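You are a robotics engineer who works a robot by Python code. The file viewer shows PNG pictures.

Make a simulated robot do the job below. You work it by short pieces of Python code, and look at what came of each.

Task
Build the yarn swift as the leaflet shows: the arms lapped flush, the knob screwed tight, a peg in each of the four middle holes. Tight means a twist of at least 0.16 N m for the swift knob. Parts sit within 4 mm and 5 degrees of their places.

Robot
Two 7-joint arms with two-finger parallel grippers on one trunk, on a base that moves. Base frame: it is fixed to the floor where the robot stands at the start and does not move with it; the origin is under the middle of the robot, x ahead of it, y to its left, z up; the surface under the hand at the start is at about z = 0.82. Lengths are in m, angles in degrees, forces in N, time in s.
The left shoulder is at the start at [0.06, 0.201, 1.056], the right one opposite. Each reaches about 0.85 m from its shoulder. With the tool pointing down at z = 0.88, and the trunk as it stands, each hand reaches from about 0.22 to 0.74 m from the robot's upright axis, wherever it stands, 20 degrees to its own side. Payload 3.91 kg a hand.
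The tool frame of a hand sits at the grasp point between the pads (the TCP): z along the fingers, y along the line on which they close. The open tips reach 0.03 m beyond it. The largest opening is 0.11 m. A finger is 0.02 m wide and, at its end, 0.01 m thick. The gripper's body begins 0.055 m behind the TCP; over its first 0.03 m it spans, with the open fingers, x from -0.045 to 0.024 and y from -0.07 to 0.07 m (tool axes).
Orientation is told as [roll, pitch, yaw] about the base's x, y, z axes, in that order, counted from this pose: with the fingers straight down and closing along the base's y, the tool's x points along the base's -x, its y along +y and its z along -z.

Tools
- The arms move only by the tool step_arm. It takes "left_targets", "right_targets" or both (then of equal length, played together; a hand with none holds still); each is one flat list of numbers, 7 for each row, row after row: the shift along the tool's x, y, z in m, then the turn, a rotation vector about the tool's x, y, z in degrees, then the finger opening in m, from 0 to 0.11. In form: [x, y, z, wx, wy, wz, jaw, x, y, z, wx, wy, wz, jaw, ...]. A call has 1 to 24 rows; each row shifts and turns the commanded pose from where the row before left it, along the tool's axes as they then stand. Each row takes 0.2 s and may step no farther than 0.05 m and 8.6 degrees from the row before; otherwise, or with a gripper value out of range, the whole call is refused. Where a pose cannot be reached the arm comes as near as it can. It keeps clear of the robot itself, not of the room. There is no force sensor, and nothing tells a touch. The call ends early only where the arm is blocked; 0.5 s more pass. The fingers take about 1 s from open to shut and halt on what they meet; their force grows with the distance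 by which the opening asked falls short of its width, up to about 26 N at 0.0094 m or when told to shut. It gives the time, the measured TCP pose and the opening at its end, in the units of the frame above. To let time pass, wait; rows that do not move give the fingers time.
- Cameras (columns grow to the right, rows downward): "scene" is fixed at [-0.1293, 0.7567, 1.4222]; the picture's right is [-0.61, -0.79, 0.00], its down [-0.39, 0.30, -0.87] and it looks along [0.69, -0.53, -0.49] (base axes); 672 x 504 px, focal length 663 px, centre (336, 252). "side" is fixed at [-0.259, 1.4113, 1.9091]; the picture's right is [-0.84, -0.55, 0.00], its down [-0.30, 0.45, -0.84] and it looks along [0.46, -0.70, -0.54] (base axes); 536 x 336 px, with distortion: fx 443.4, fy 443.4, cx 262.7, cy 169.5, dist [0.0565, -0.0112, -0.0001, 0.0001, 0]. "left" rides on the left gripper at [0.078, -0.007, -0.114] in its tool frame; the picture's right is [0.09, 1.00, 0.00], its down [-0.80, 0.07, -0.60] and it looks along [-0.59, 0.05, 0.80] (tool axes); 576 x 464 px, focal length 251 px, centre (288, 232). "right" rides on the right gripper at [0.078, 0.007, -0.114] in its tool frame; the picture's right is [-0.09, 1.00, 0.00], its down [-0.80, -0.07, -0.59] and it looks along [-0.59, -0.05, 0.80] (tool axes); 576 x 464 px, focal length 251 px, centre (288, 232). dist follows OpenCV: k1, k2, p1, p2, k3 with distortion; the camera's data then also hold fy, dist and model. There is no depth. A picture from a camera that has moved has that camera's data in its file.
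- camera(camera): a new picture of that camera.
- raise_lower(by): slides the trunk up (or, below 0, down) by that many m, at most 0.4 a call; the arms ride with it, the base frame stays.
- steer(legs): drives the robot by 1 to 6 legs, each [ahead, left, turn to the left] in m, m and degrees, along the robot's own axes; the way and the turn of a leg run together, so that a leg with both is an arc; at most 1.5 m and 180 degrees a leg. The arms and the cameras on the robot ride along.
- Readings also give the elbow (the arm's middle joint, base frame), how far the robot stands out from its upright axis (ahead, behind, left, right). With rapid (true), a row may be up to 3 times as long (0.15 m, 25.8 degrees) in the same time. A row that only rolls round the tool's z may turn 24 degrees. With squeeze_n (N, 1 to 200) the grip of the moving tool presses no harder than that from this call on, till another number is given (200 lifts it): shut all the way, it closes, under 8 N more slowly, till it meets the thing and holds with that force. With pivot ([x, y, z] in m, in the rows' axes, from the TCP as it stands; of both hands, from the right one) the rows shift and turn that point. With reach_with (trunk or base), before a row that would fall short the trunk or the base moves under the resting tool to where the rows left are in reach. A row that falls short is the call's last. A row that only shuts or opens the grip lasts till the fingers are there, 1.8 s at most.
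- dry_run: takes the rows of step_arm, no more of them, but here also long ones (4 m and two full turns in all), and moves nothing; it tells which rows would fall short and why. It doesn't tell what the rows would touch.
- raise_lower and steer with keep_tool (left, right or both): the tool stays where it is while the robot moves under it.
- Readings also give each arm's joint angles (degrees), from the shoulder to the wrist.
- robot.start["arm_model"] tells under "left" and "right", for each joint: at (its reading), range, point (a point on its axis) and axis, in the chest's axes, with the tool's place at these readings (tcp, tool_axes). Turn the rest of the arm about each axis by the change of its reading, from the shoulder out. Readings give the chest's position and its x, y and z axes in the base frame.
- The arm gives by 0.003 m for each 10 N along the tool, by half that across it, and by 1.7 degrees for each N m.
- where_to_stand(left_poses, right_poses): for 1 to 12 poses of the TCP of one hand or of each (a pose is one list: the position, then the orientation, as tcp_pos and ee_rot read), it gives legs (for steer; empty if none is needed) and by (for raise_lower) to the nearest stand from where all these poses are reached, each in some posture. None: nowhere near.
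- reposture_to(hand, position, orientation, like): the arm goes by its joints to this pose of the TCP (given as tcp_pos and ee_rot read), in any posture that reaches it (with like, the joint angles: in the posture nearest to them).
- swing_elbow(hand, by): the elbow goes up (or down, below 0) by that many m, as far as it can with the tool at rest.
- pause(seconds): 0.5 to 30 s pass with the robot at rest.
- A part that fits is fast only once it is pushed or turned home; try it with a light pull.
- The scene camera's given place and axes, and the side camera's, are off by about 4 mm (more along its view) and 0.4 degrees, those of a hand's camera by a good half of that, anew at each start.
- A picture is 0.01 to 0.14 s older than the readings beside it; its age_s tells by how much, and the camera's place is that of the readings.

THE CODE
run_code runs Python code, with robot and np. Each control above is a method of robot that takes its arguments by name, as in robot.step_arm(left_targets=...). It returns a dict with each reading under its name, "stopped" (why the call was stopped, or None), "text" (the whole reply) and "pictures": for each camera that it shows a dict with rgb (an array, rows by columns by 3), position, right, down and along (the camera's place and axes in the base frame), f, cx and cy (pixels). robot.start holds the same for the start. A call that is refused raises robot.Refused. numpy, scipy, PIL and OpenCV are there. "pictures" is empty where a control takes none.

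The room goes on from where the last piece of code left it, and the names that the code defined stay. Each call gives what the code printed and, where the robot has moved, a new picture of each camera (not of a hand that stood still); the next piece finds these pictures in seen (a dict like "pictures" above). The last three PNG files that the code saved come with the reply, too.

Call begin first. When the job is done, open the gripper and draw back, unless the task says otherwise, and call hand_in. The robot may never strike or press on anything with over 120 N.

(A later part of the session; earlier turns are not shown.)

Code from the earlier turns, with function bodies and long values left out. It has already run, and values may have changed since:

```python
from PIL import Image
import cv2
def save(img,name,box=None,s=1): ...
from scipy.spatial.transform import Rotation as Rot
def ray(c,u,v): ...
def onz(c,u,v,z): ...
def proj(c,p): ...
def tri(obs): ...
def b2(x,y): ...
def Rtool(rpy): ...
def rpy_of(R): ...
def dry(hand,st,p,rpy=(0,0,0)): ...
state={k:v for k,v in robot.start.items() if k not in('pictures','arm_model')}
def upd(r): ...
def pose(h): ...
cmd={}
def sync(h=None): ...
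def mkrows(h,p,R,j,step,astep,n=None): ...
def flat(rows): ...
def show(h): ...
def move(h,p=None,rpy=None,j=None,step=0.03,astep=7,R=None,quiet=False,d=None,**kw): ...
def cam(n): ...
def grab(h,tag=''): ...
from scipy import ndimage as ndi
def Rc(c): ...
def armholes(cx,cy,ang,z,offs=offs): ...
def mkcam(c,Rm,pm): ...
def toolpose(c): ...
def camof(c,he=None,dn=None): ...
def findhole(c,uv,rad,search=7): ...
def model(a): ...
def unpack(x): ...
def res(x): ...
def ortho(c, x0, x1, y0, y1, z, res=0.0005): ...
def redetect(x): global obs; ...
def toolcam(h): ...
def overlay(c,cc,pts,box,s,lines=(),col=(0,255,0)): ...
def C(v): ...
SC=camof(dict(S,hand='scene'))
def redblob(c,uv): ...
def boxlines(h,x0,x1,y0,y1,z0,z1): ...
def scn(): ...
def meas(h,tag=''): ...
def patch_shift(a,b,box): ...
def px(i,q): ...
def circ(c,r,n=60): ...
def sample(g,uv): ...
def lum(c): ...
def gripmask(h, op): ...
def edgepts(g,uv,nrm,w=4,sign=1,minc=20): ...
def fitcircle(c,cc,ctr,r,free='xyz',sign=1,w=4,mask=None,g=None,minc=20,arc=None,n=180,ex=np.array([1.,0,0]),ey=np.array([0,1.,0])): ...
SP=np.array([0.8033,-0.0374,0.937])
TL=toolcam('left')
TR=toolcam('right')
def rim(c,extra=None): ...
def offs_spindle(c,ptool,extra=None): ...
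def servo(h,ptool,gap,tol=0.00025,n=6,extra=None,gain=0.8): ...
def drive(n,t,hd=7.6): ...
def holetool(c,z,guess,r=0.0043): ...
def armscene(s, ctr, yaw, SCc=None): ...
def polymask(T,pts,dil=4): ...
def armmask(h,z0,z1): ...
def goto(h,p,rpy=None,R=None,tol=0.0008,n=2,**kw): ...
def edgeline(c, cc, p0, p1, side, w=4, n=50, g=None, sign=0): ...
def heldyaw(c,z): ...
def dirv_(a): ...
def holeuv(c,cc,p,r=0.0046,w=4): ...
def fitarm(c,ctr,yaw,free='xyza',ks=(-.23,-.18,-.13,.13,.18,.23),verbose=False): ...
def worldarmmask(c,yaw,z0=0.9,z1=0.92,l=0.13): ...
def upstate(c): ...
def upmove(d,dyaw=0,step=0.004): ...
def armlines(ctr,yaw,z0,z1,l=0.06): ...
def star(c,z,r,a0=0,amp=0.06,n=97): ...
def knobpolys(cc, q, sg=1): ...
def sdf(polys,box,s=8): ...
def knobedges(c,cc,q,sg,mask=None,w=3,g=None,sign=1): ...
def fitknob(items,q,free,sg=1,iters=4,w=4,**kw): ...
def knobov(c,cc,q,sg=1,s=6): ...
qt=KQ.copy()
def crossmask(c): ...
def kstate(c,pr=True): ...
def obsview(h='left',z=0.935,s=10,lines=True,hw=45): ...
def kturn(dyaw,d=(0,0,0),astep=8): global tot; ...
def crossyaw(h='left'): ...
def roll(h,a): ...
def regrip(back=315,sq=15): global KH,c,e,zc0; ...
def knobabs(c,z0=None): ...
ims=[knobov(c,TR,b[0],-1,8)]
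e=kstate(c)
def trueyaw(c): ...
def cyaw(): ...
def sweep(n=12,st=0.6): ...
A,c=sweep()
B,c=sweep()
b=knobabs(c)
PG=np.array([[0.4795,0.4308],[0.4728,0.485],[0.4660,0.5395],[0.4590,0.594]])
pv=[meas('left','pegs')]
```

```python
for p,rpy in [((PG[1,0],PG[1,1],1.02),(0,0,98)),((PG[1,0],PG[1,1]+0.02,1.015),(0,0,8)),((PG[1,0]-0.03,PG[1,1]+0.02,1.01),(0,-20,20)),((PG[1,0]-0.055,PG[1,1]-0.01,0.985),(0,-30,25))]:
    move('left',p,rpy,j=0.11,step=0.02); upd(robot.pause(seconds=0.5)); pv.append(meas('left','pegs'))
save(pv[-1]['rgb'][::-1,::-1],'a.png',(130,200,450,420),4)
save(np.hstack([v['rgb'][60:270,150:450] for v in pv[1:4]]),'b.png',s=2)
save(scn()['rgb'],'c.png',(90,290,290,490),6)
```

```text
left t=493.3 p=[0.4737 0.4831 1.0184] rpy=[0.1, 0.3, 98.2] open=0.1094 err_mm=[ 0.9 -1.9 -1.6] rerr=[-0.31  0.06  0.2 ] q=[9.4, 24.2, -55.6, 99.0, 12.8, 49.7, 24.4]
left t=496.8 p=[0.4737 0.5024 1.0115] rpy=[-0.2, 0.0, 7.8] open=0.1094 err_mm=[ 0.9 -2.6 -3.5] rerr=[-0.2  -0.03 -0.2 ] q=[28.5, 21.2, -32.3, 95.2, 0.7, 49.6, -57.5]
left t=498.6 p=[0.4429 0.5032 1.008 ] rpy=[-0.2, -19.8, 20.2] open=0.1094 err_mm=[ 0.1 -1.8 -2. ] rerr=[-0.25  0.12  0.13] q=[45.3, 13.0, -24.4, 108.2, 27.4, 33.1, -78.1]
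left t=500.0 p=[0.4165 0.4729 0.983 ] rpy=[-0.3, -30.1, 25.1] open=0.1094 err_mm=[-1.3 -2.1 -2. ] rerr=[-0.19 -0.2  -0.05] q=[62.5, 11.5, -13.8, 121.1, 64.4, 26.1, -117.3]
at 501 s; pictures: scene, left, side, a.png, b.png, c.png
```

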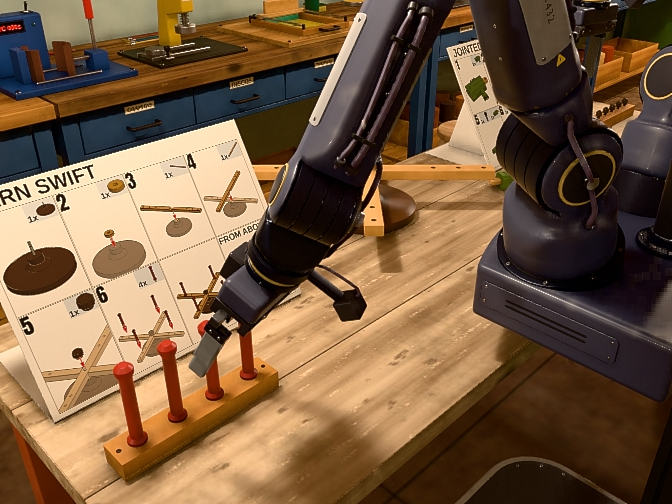

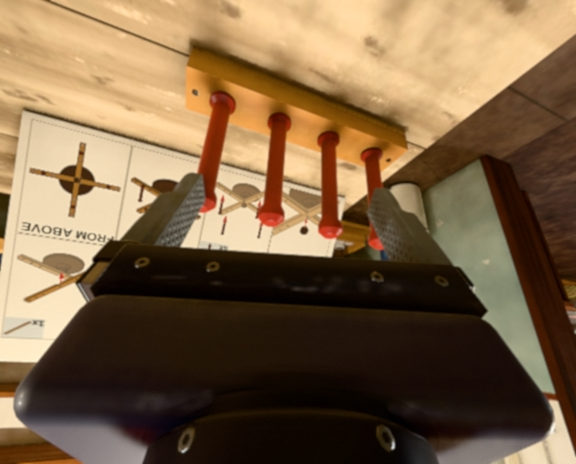

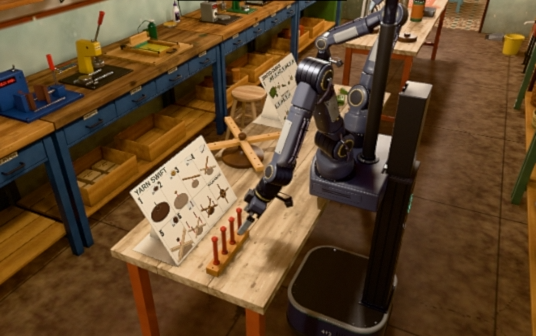

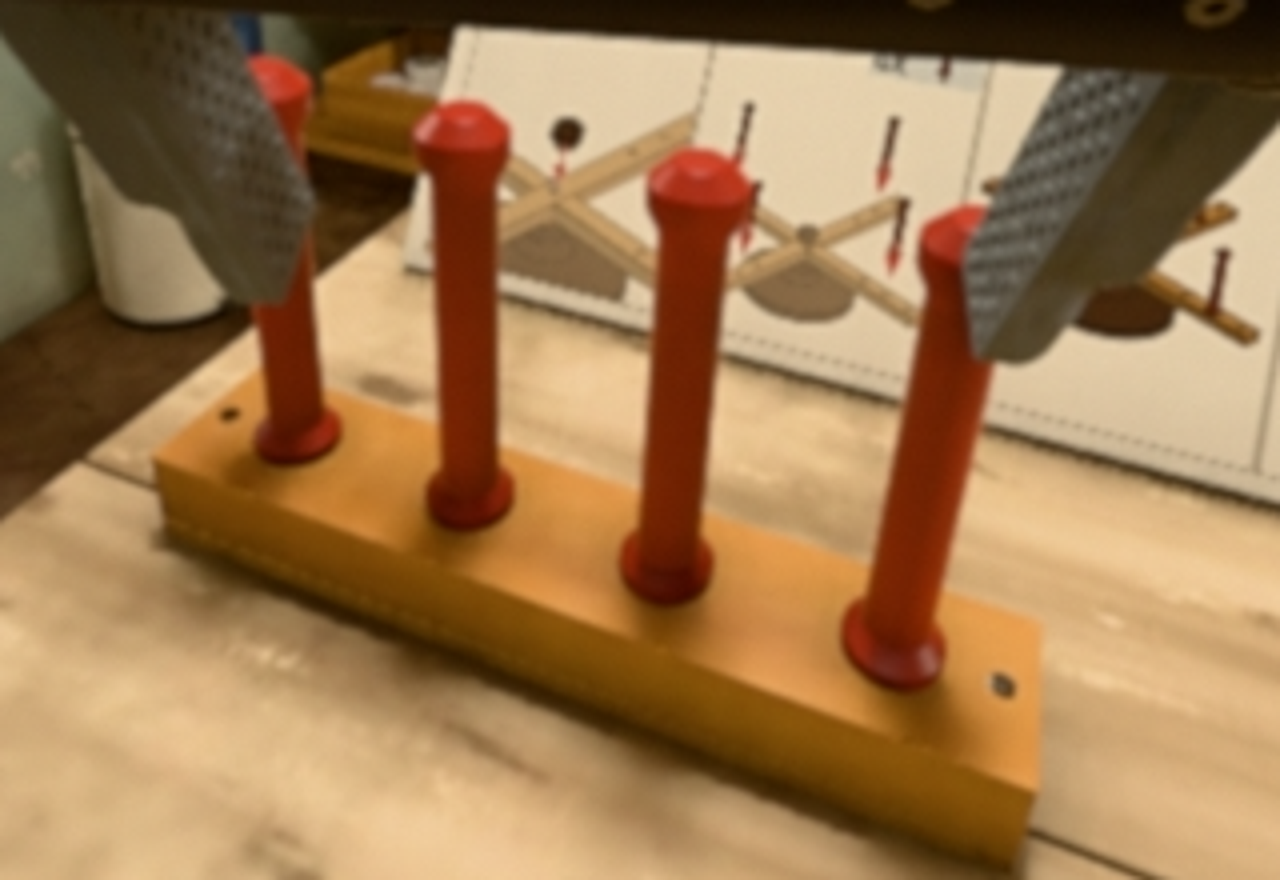

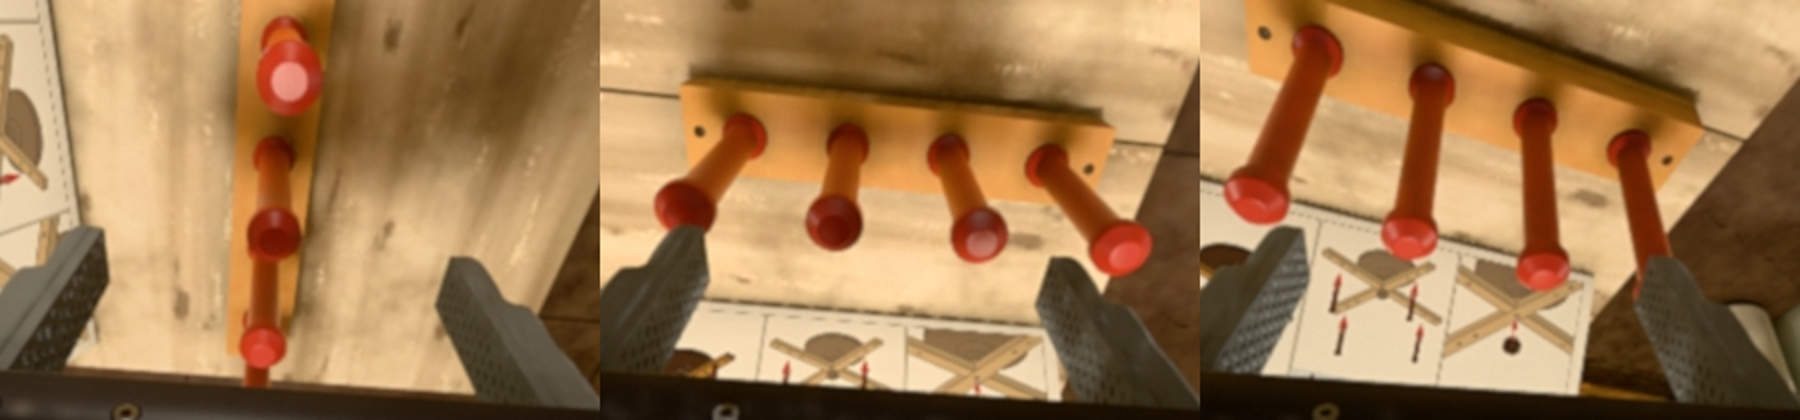

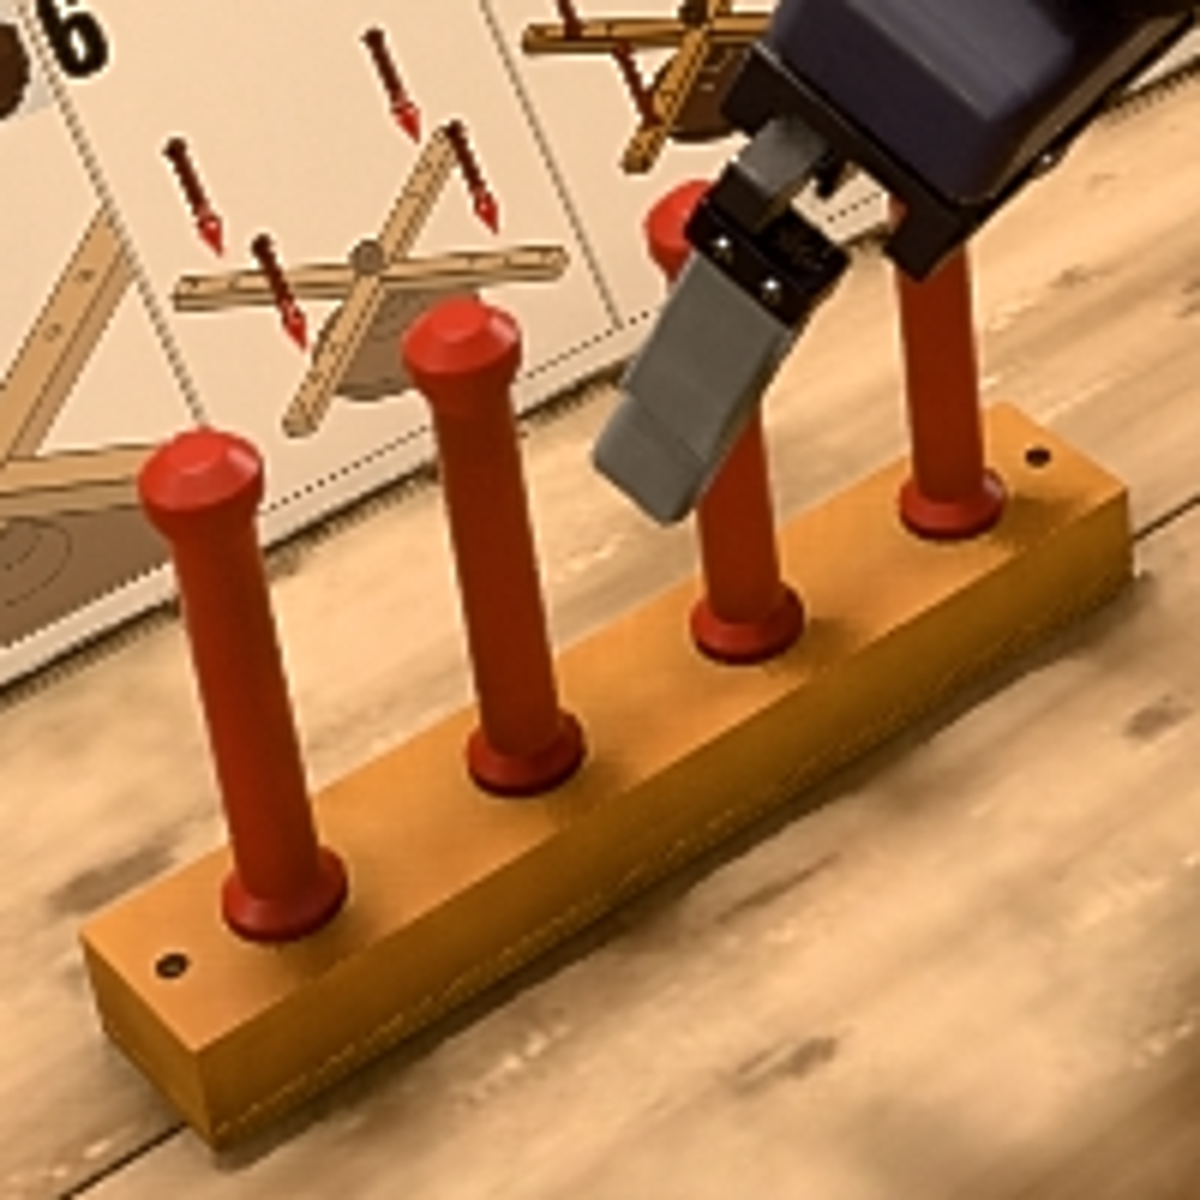

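```python
move('left',d=(-0.01,0,0.03),step=0.015)
def redness(c):
    a=ndi.gaussian_filter(c['rgb'].astype(float),(0.5,0.5,0)); return 300*(a[...,1]+4)/(a[...,0]+4)
# shape: rc,hc1,hc2,rs,hh1,hh2,rh,H,rt,tenon len,tenon r
def pegpolys(cc,o,ax,sh,tenon=False):
    ax=np.array(ax)/np.linalg.norm(ax); e1=np.cross(ax,[0.1,1,0]); e1/=np.linalg.norm(e1); e2=np.cross(ax,e1)
    a=np.linspace(0,2*np.pi,40,endpoint=False); D=np.outer(np.cos(a),e1)+np.outer(np.sin(a),e2)
    rc,hc1,hc2,rs,hh1,hh2,rh,H,rt,tl,tr=sh
    prof=[(0,rc),(hc1,rc),(hc2,rs),(hh1,rs),(hh2,rh),(H,rt)]
    if tenon: prof=[(-tl,tr-0.0008),(-tl+0.0015,tr),(0,tr)]+prof
    U=[proj(cc,np.array(o)+h*ax+r*D) for h,r in prof]
    return [cv2.convexHull(np.vstack([A,B]).astype(np.float32))[:,0].astype(float) for A,B in zip(U[:-1],U[1:])]
def silfit(fn,x0,steps,items,iters=4,w=3,s=6,minc=25,lam=0.01):
    # fn(x,i)->polys for item i ; items: (g,mask)
    x=np.array(x0,float); steps=np.array(steps,float); free=np.nonzero(steps)[0]
    for it in range(iters):
        E=[]
        for i,(g,mask) in enumerate(items):
            pl=fn(x,i); al=np.vstack(pl); box=np.r_[np.floor(al.min(0))-10,np.ceil(al.max(0))+10].astype(int); D,m=sdf(pl,box,s)
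            ct=max(cv2.findContours(m,cv2.RETR_EXTERNAL,cv2.CHAIN_APPROX_NONE)[0],key=len)[::s,0]
            gy,gx=np.gradient(cv2.GaussianBlur(D,(0,0),4)); nr=np.stack([gx[ct[:,1],ct[:,0]],gy[ct[:,1],ct[:,0]]],1); nr/=np.linalg.norm(nr,axis=1)[:,None]+1e-9
            uv=(ct+0.5)/s+box[:2]; e,ok=edgepts(g,uv,nr,w if it<iters-2 else min(w,2),1,minc)
            ok&=(uv[:,0]>3)&(uv[:,1]>3)&(uv[:,0]<g.shape[1]-3)&(uv[:,1]<g.shape[0]-3)
            if mask is not None: ok&=~mask[np.clip(uv[:,1].astype(int),0,g.shape[0]-1),np.clip(uv[:,0].astype(int),0,g.shape[1]-1)]
            E.append((box,e[ok]))
        def f(x): return np.concatenate([sample(sdf(fn(x,i),box,s)[0],(e-box[:2])*s) for i,(box,e) in enumerate(E)])
        r0=f(x); J=[]
        for k in free:
            d=np.zeros(len(x)); d[k]=steps[k]; J.append((f(x+d)-f(x-d))/2)
        J=np.array(J).T; wt=1/(1+(r0/0.6)**2)
        x[free]+=np.linalg.solve(J.T@(wt[:,None]*J)+lam*np.eye(len(free)),-J.T@(wt*r0))*steps[free]
    return x,len(r0),float(np.median(np.abs(r0)))
def silov(c,pl,s=5,pad=12):
    al=np.vstack(pl); box=np.r_[np.floor(al.min(0))-pad,np.ceil(al.max(0))+pad].astype(int); D,m=sdf(pl,box,s)
    im=np.array(Image.fromarray(c['rgb']).crop(tuple(box)).resize((m.shape[1],m.shape[0]),Image.BICUBIC)); im[(m>0)&~ndi.binary_erosion(m>0)]=(0,255,0); return im
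def hcat(ims):
    H=max(i.shape[0] for i in ims); return np.hstack([np.pad(i,((0,H-i.shape[0]),(0,4),(0,0))) for i in ims])
v0,v4=C(pv[0]),C(pv[4])
def a4(x,y): return (576-(130+x/4),464-(200+y/4))
print('rack screw',tri([(v0,230.5,117.5),(v4,*a4(1003,685)),(SC,90+1038/6,290+456/6)]))
print('top2',tri([(v0,292.5,151),(v4,*a4(700,163)),(C(pv[2]),150+(833-600)/2,60+228/2)]))
PS=np.array([0.0115,0.002,0.006,0.0075,0.096,0.105,0.0105,0.110,0.005,0.016,0.0043])
use=[pv[0],pv[2],pv[3],pv[4]]; cams=[C(v) for v in use]; its=[(redness(v),gripmask('left',v['open'])) for v in use]
x=np.r_[PG[2],0.848,0,0,PS]
fn=lambda x,i: pegpolys(cams[i],x[:3],[x[3],x[4],1],x[5:])
x,n_,r_=silfit(fn,x,[3e-4]*3+[.003]*2+[0]*11,its,iters=4,w=4); print(x,n_,r_)
save(hcat([silov(v,fn(x,i),8) for i,v in enumerate(use)]),'a.png')
```

```text
left t=501.7 p=[0.4086 0.4721 1.0129] rpy=[-0.4, -30.0, 25.0] open=0.1094 err_mm=[ 0.8 -2.9 -2.1] rerr=[-0.31 -0.15 -0.2 ] q=[60.7, 6.0, -16.5, 120.7, 53.5, 29.3, -106.8]
rack screw (array([0.4845, 0.4076, 0.8476]), array([0.0001, 0.0002, 0.0002]))
top2 (array([0.4729, 0.4862, 0.959 ]), array([0.0001, 0.0004, 0.0004]))
[ 0.4666  0.5412  0.8483  0.0013 -0.002   0.0115  0.002   0.006   0.0075
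  0.096   0.105   0.0105  0.11    0.005   0.016   0.0043] 709 0.4199735224246979
at 502 s; pictures: scene, left, side, a.png
```

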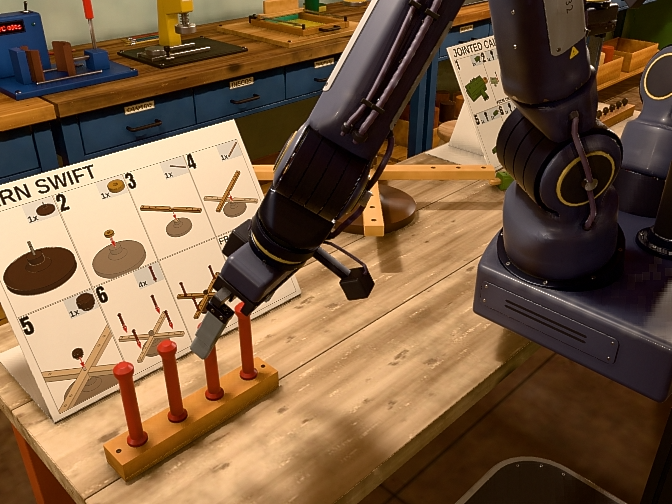

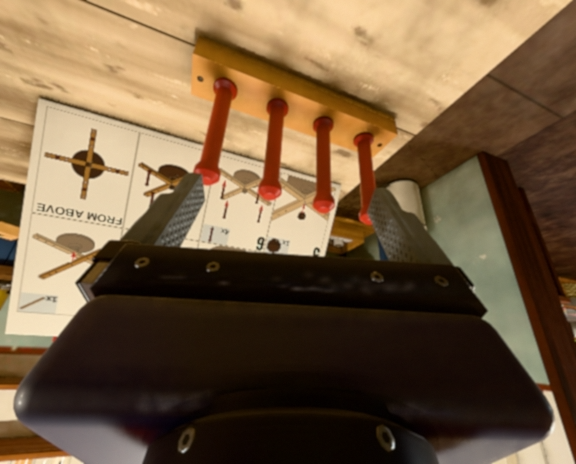

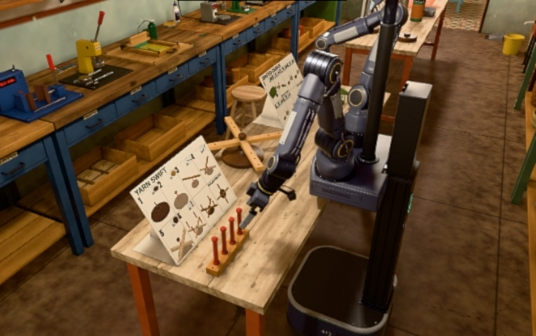

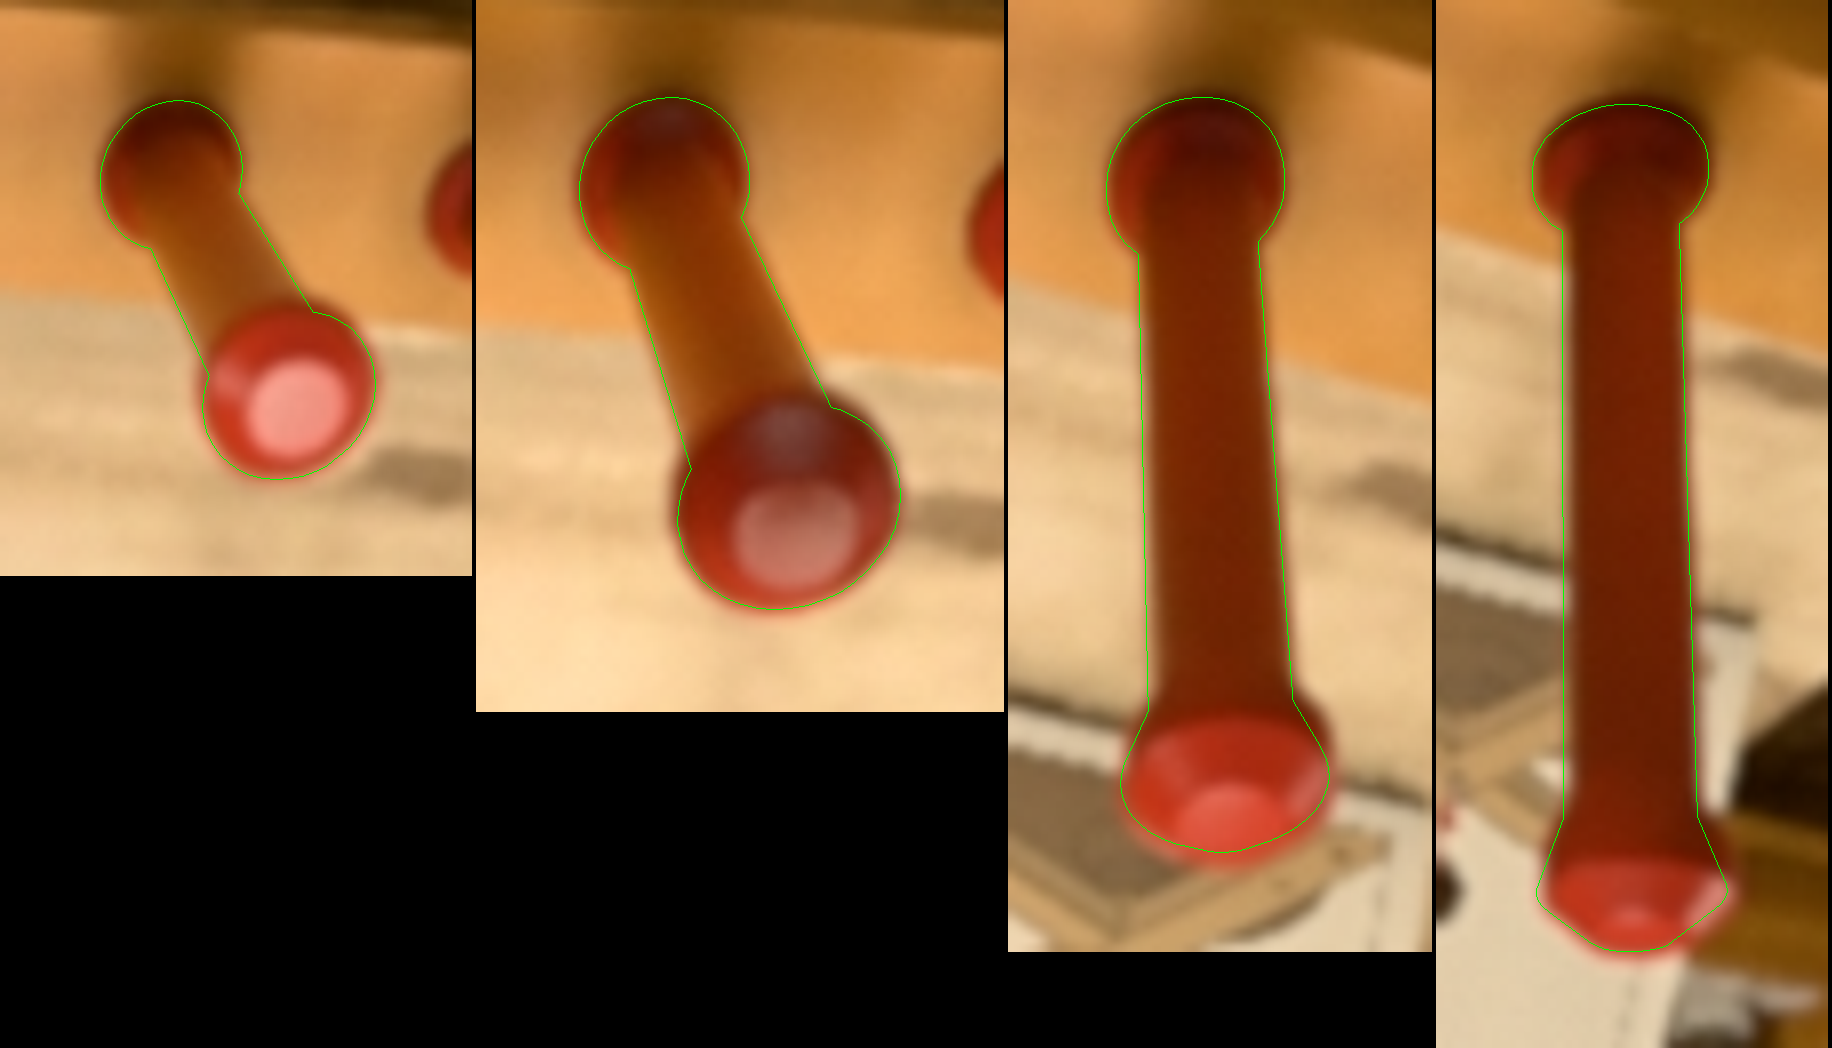

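```python
def green(c): return c['rgb'][...,1].astype(float)
its=[(green(v),gripmask('left',v['open'])) for v in use]
x[2]=0.8478
x,n_,r_=silfit(fn,x,[3e-4,3e-4,0,.003,.003, 2e-4,4e-4,0,2e-4,6e-4,4e-4,2e-4,3e-4,0,0,0],its,iters=4,w=2.5,lam=0.5); print(x,n_,r_); PS=x[5:].copy()
PEG=[]
for k in range(4):
    f2=lambda x,i: pegpolys(cams[i],x[:3],[x[3],x[4],1],PS)
    y,n_,r_=silfit(f2,np.r_[PG[k]+[0.0004,0.0014],0.8478,0,0],[3e-4,3e-4,0,.003,.003],its,iters=4,w=3); print(y,n_,r_); PEG.append(y[:3])
TH=45; HG=0.075; GP=np.array([0,0,0.012])   # grip point: height over collar, place in tool frame
def pegpose(base,az,th=TH):
    R=Rtool((0,-th,az)); return np.array(base)+[0,0,HG]-R@GP,R
for k in (0,3):
  for az in (20,40,60):
    p,R=pegpose(PEG[k],az); print(k,az,dry('left',state,p,(0,-TH,az))['text'])
```

```text
[ 0.4663  0.5413  0.8478 -0.0007 -0.003   0.0117  0.0023  0.006   0.0074
  0.0946  0.1053  0.0109  0.1114  0.005   0.016   0.0043] 709 0.3300495445728302
[ 0.4814  0.432   0.8478 -0.0031  0.0019] 665 0.2755853831768036
[ 0.4737  0.4868  0.8478 -0.0006 -0.0022] 718 0.2889435887336731
[ 0.4663  0.5413  0.8478  0.     -0.002 ] 710 0.31356459856033325
[ 0.4589  0.5959  0.8478 -0.0014 -0.0064] 456 0.32043805718421936
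0 20 every row is in reach
0 40 every row is in reach
0 60 every row is in reach
3 20 every row is in reach
3 40 every row is in reach
3 60 every row is in reach
at 502 s; pictures: scene, side
```

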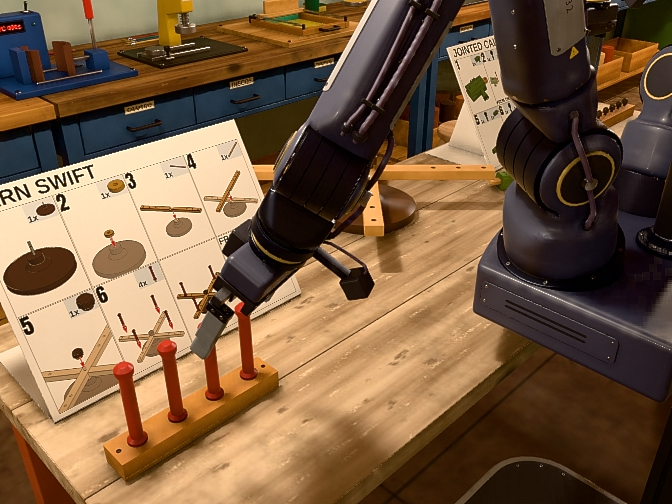

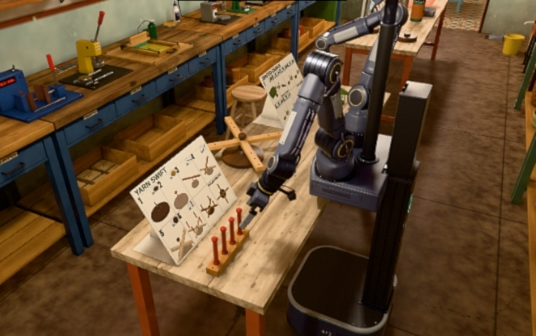

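```python
HG=0.072
def fitpeg(c,cc,o,ax,free=(1,1,0,0,0),tenon=False,w=3,iters=4,mask=None,g=None):
    ax=np.array(ax,float); e2=np.array([0,1.,0]); e1=np.cross(e2,ax) if abs(ax[2])<0.95 else np.array([1.,0,0])
    f2=lambda x,i: pegpolys(cc,np.array(o)+x[0]*e1+x[1]*e2+x[2]*ax,ax+x[3]*e1+x[4]*e2,PS,tenon)
    m=gripmask(c['hand'],c['open']) if c['hand']!='scene' else None
    if mask is not None: m=mask if m is None else m|mask
    x,n_,r_=silfit(f2,np.zeros(5),np.array([3e-4]*3+[.003]*2)*free,[(green(c) if g is None else g,m)],iters=iters,w=w)
    a=ax+x[3]*e1+x[4]*e2
    return np.array(o)+x[0]*e1+x[1]*e2+x[2]*ax,a/np.linalg.norm(a),n_,r_,f2(x,0)
def approach_peg(k,az):
    p,R=pegpose(PEG[k],az)
    move('left',p-R[:,2]*0.085+[0,0,0.01],R=R,j=0.036,step=0.02,astep=6)
    c=goto('left',p-R[:,2]*0.04,R=R,step=0.012)
    f=fitpeg(c,C(c),PEG[k],[0,0,1.]); print('peg seen',f[0],f[2:4])
    return c,f,p,R
c,f,p,R=approach_peg(0,35)
save(silov(c,f[4],5,30),'a.png')
```

```text
left t=503.1 p=[0.4244 0.3902 0.9973] rpy=[-0.6, -44.9, 35.3] open=0.0361 err_mm=[-0.8 -2.5 -1.1] rerr=[-0.4  -0.16 -0.12] q=[63.0, 5.9, -14.1, 144.9, 122.3, 36.6, -170.0]
left at [0.4506 0.4115 0.9561] err mm [-0.6  0.6 -0.4] rot [ 0.17  0.04 -0.05] tries 1 open 0.0361 q [41.1, 21.9, -33.7, 139.8, 132.4, 47.2, -172.5]
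peg seen [0.4814 0.4325 0.8478] (334, 0.20024818181991577)
at 506 s; pictures: scene, left, side, a.png
```

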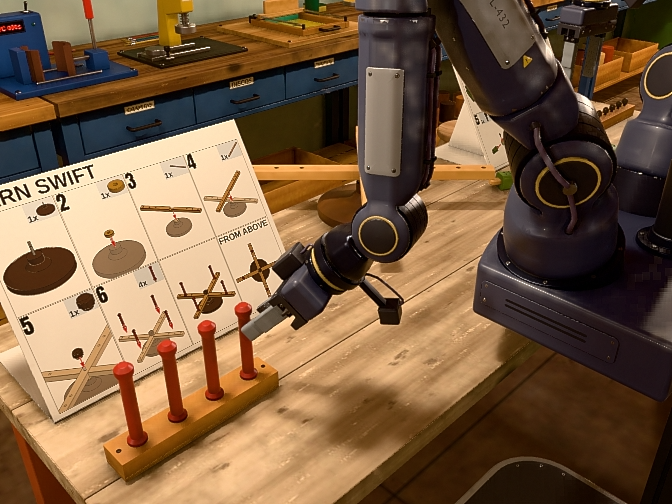

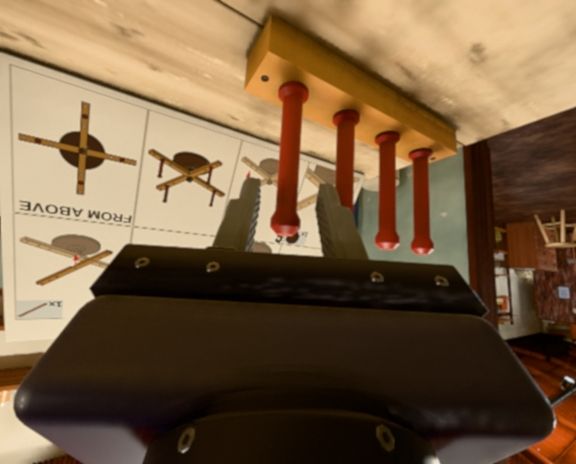

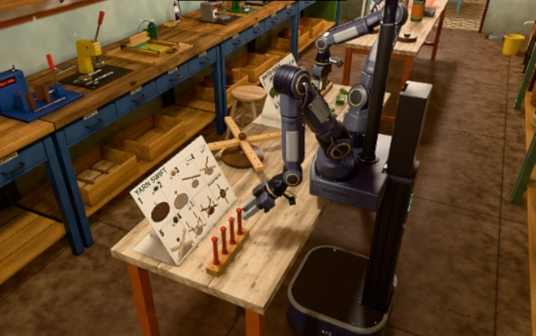

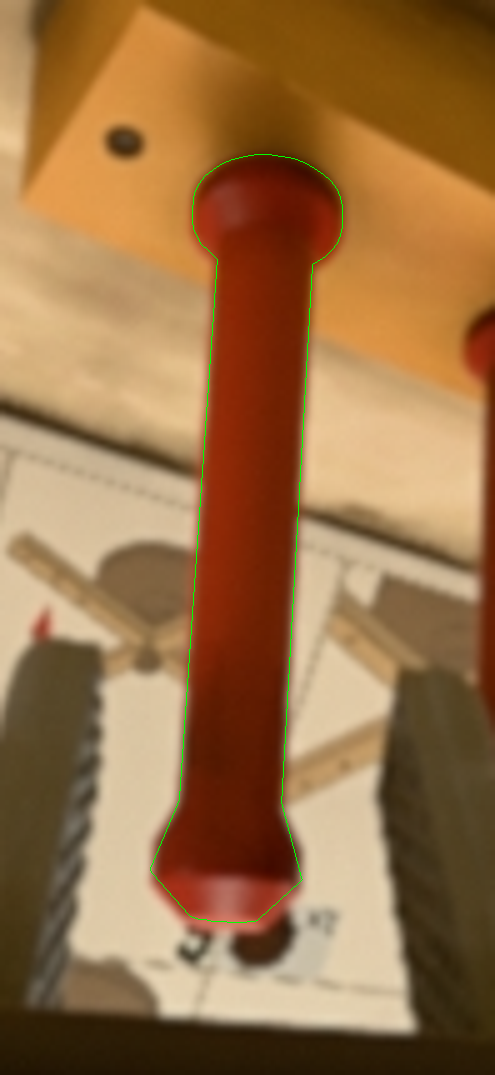

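```python
move('left',p-R[:,2]*0.09+[0,0,0.012],R=R,step=0.015)
move('left',(0.44,0.36,1.08),(0,-30,35),step=0.02)
drive(0.09,0.08)
print(state['left_tcp_pos'],state['left_joint angles'])
r=upd(robot.reposture_to(hand='left',position=[0.40,0.36,1.08],orientation=[0,-45,20],like=[10,20,0,125,0,-15,0])); sync(); print(r['stopped']); show('left')
```

```text
left t=507.3 p=[0.4219 0.3903 1.0032] rpy=[0.2, -45.0, 34.8] open=0.0361 err_mm=[-0.4 -0.4 -0.7] rerr=[ 0.12  0.08 -0.06] q=[41.4, 5.0, -37.0, 145.3, 119.9, 37.8, -167.5]
left t=509.0 p=[0.4403 0.3598 1.0798] rpy=[-0.1, -30.1, 35.1] open=0.0361 err_mm=[ 0.3 -0.2 -0.2] rerr=[-0.01 -0.13  0.05] q=[74.6, -20.9, 15.1, 138.8, 32.9, 21.7, -62.1]
drive None n,t 0.086 0.082 [0.0741, 0.0928, 7.3] [-0.589, 0.001] 0.0361 0.0598
[0.2636, 0.5423, 1.0805] [74.7, -21.1, 15.4, 138.9, 32.7, 21.7, -61.9]
None
left t=514.4 p=[0.3998 0.3585 1.0807] rpy=[-0.3, -45.1, 20.4] open=0.0361 err_mm=[0. 0. 0.] rerr=[0. 0. 0.] q=[18.6, -1.8, 30.1, 149.6, 70.1, -32.5, -63.1]
at 514 s; pictures: scene, right, left, side
```

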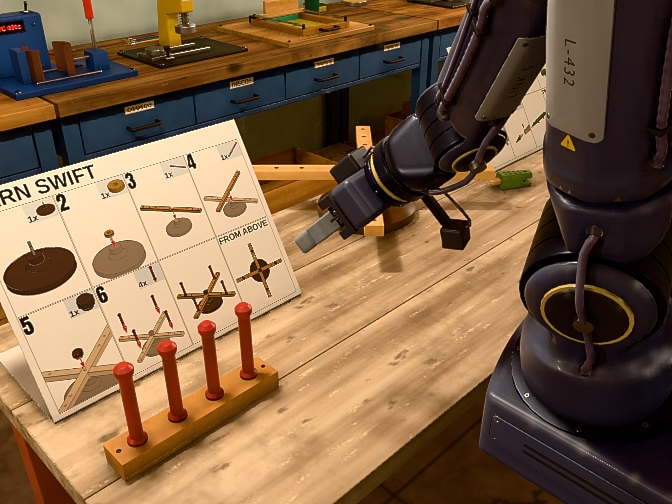

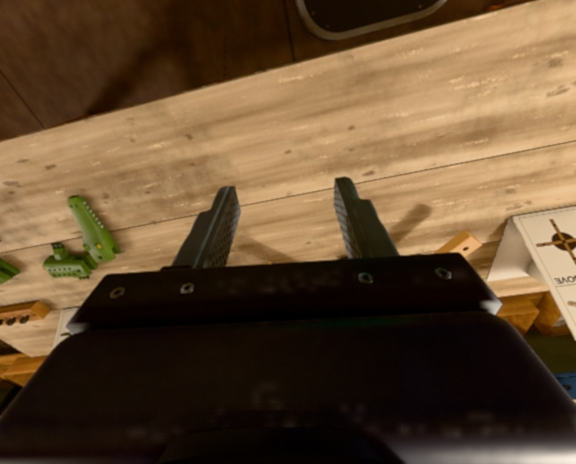

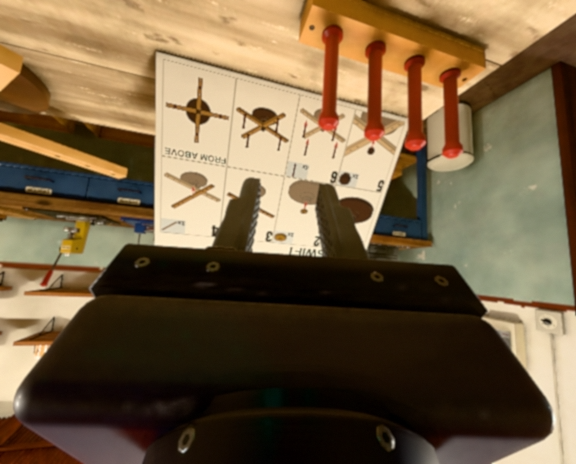

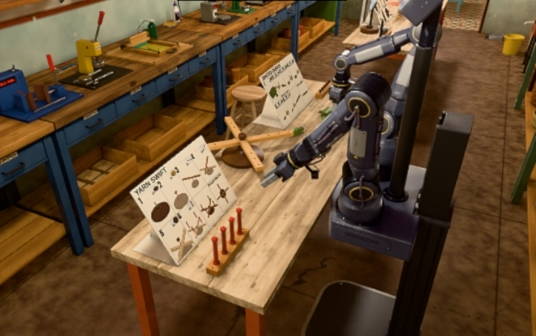

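```python
drive(-0.02,0.08)
move('left',(0.40,0.40,1.05),(0,-45,22),step=0.02)
c,f,p,R=approach_peg(0,22)
```

```text
drive None n,t -0.014 0.078 [-0.0239, 0.0751, 7.7] [-0.589, 0.001] 0.0361 0.0598
left t=517.9 p=[0.4012 0.3981 1.0499] rpy=[0.2, -45.1, 21.9] open=0.0361 err_mm=[ 1.2 -1.9 -0.1] rerr=[ 0.17 -0.04  0.04] q=[22.5, 18.7, 22.7, 130.8, 57.5, -33.9, -64.2]
left t=519.0 p=[0.4197 0.4039 0.998 ] rpy=[0.1, -45.2, 21.9] open=0.0361 err_mm=[ 1.9 -2.4 -0.4] rerr=[ 0.14 -0.16 -0.03] q=[26.5, 30.8, 23.3, 128.0, 44.0, -40.1, -55.8]
left at [0.4475 0.4176 0.9566] err mm [ 0.3 -0.7  0. ] rot [ 0.11 -0.05  0.01] tries 1 open 0.0361 q [27.7, 40.1, 21.3, 121.5, 37.5, -41.4, -54.0]
peg seen [0.4816 0.4321 0.8478] (332, 0.21181035041809082)
at 523 s; pictures: scene, right, left, side
```

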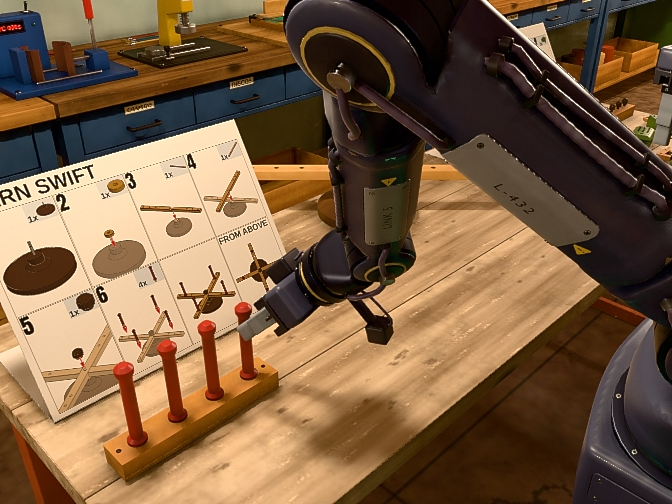

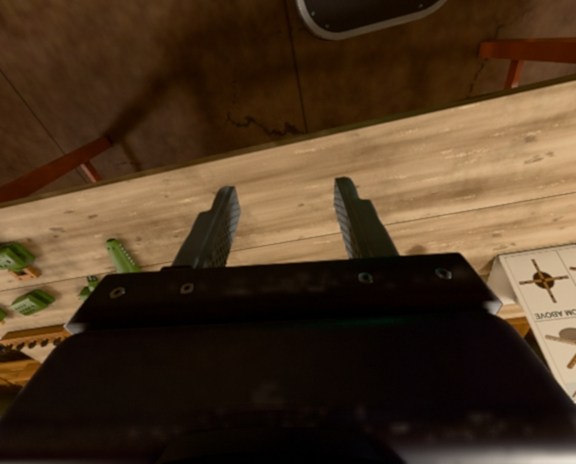

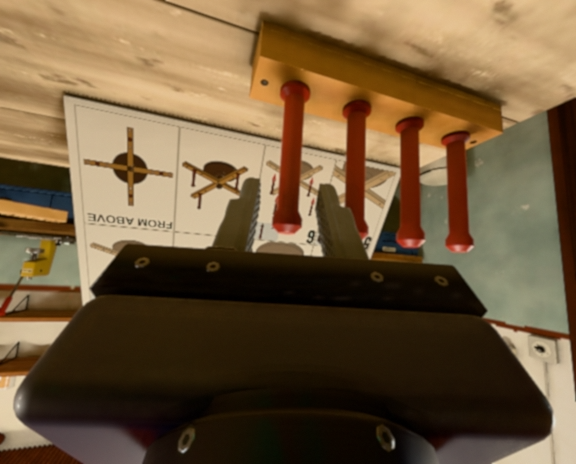

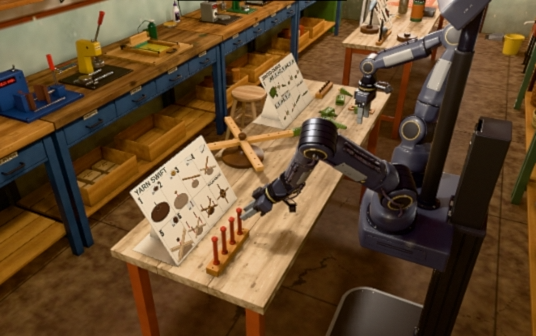

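```python
def take_peg(k,c,f,p,R):
    dd=(f[0]-PEG[k])+(p-c['tp'][0])
    move('left',d=dd,step=0.01,quiet=True)
    for i in range(3):
        upd(robot.pause(seconds=0.5)); c=meas('left'); f=fitpeg(c,C(c),PEG[k],[0,0,1.]); pt,Rt=c['tp']
        d=f[0]+[0,0,HG]-(pt+Rt@GP); print('grip offset tool',np.round(Rt.T@d*1000,2),f[2:4])
        if abs((Rt.T@d)[1])<0.0005 and np.linalg.norm(d)<0.0015 or i==2: break
        move('left',d=0.8*d,quiet=True)
    move('left',j=0.0,squeeze_n=200,quiet=True); upd(robot.pause(seconds=0.5)); g=meas('left'); f=fitpeg(g,C(g),PEG[k],[0,0,1.],free=(1,1,0,0,1))
    pt,Rt=g['tp']; o=Rt.T@(f[0]-pt); ax=Rt.T@f[1]; print('open',state['left_opening'],'in tool',o,ax,f[2:4],'rpy',rpy_of(Rt))
    for dz in (0.004,0.008,0.02):
        move('left',d=(0,0,dz),step=0.004,quiet=True); upd(robot.pause(seconds=0.5)); c=meas('left')
        h=fitpeg(c,TL,o,ax,free=(1,1,0,0,1)); print('  lifted',round(c['tp'][0][2]-pt[2],4),state['left_opening'],h[0],h[1],h[2:4])
    return c,o,ax,h
c,PO,PA,h=take_peg(0,c,f,p,R)
save(silov(c,pegpolys(TL,h[0],h[1],PS,True),5,30),'a.png')
save(scn()['rgb'],'b.png',(200,260,320,400),8)
```

```text
grip offset tool [-0.29 -0.47 -0.09] (332, 0.4054126441478729)
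open 0.0149 in tool [ 0.0504 -0.0005  0.0631] [-0.7093  0.0053 -0.7049] (190, 0.34735381603240967) rpy [  0.1157 -45.087   21.9315]
  lifted 0.0027 0.0149 [ 0.0499 -0.0004  0.0636] [-0.7093  0.0026 -0.7049] (162, 0.43230539560317993)
  lifted 0.0117 0.0149 [ 0.0502 -0.0003  0.0633] [-0.7093  0.0025 -0.7049] (176, 0.3899257183074951)
  lifted 0.0319 0.0149 [ 0.0503 -0.0004  0.0632] [-0.7093  0.0031 -0.7049] (193, 0.2840704321861267)
at 531 s; pictures: scene, left, side, a.png, b.png
```

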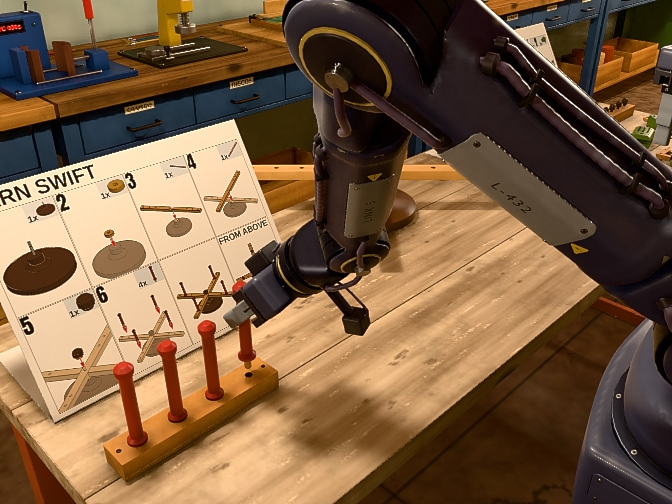

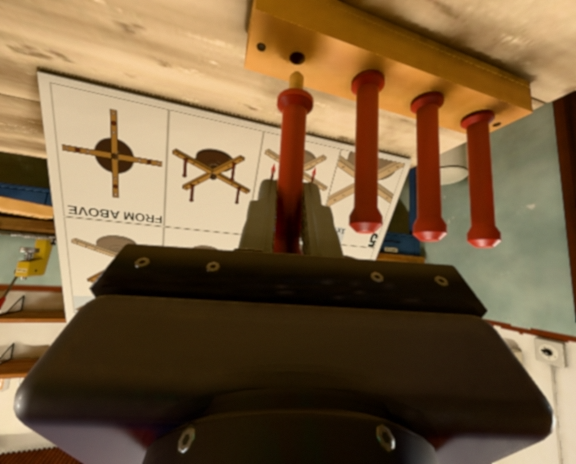

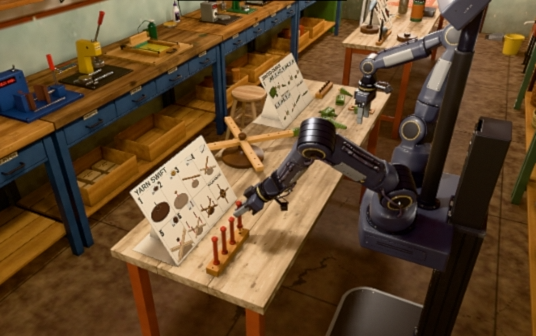

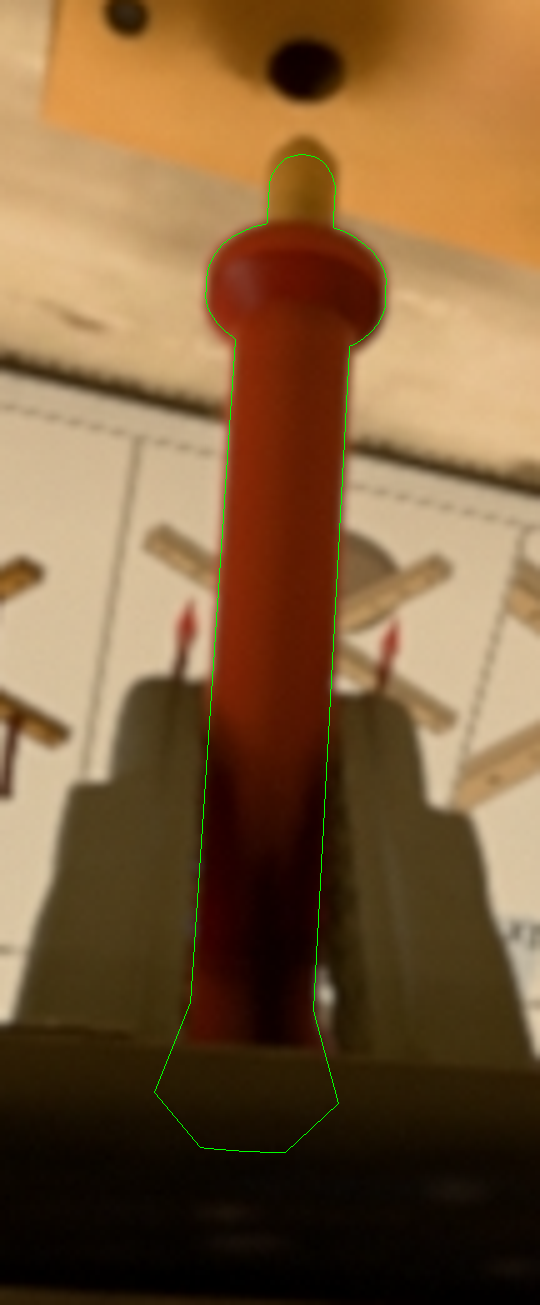

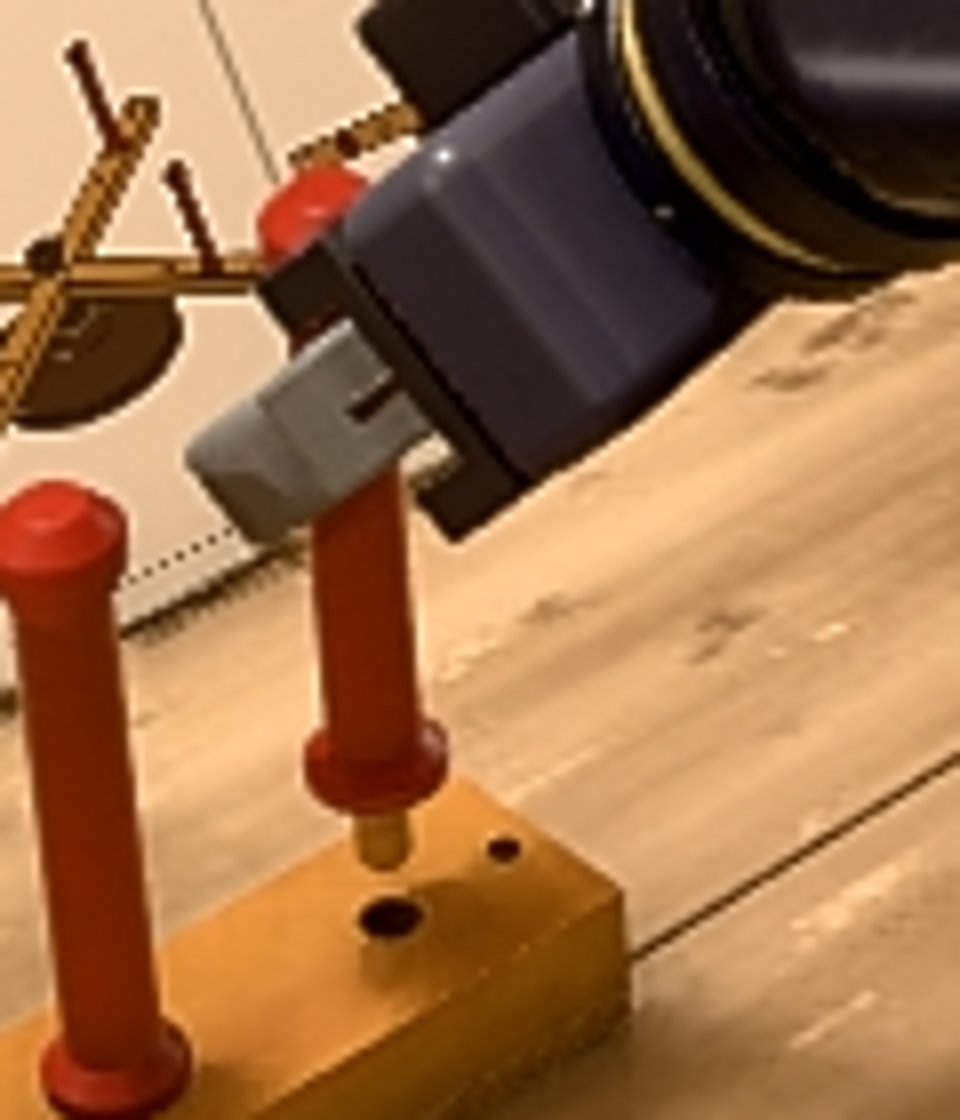

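```python
PS[9]=0.020; PS[10]=0.0044
YC=53.4
HOLES={'FL':YC,'FR':YC-90,'NR':YC-180,'NL':YC+90}
def holepos(n,k=0.18): return np.array([SP[0],SP[1]-0.0003,0.92])+k*dirv_(HOLES[n])
def upright(az,ax):
    R=Rtool((0,-TH,az)); a=R@ax; rv=np.cross(a,[0,0,1.]); return Rot.from_rotvec(rv).as_matrix()@R
move('left',d=(0,0,0.12),step=0.015)
move('left',(0.44,0.34,1.09),(0,-45,5),step=0.015,astep=4)
drive(0.27,-0.27)
PO=h[0].copy(); PA=h[1].copy()
Rp=upright(-12,PA); tgt=holepos('FR')+[0,0,0.06]-Rp@PO
print(state['left_tcp_pos'],tgt,dry('left',state,tgt,rpy_of(Rp))['text'])
```

```text
left t=532.8 p=[0.473  0.43   1.0802] rpy=[0.1, -45.0, 22.1] open=0.0149 err_mm=[-0.4  0.4 -0.1] rerr=[0.07 0.03 0.17] q=[16.6, 21.7, 15.6, 114.1, 77.5, -26.9, -87.1]
left t=534.7 p=[0.4405 0.3406 1.0896] rpy=[0.0, -45.0, 4.9] open=0.0149 err_mm=[ 0.5  0.6 -0.4] rerr=[ 0.   0.  -0.1] q=[12.8, 16.1, 19.2, 124.2, 73.8, -20.7, -88.9]
drive None n,t 0.266 -0.272 [0.2997, -0.2347, 7.4] [-0.589, 0.001] 0.0149 0.0598
[0.7665, 0.0324, 1.0888] [ 0.9387 -0.1429  1.0603] every row is in reach
at 538 s; pictures: scene, right, left, side
```

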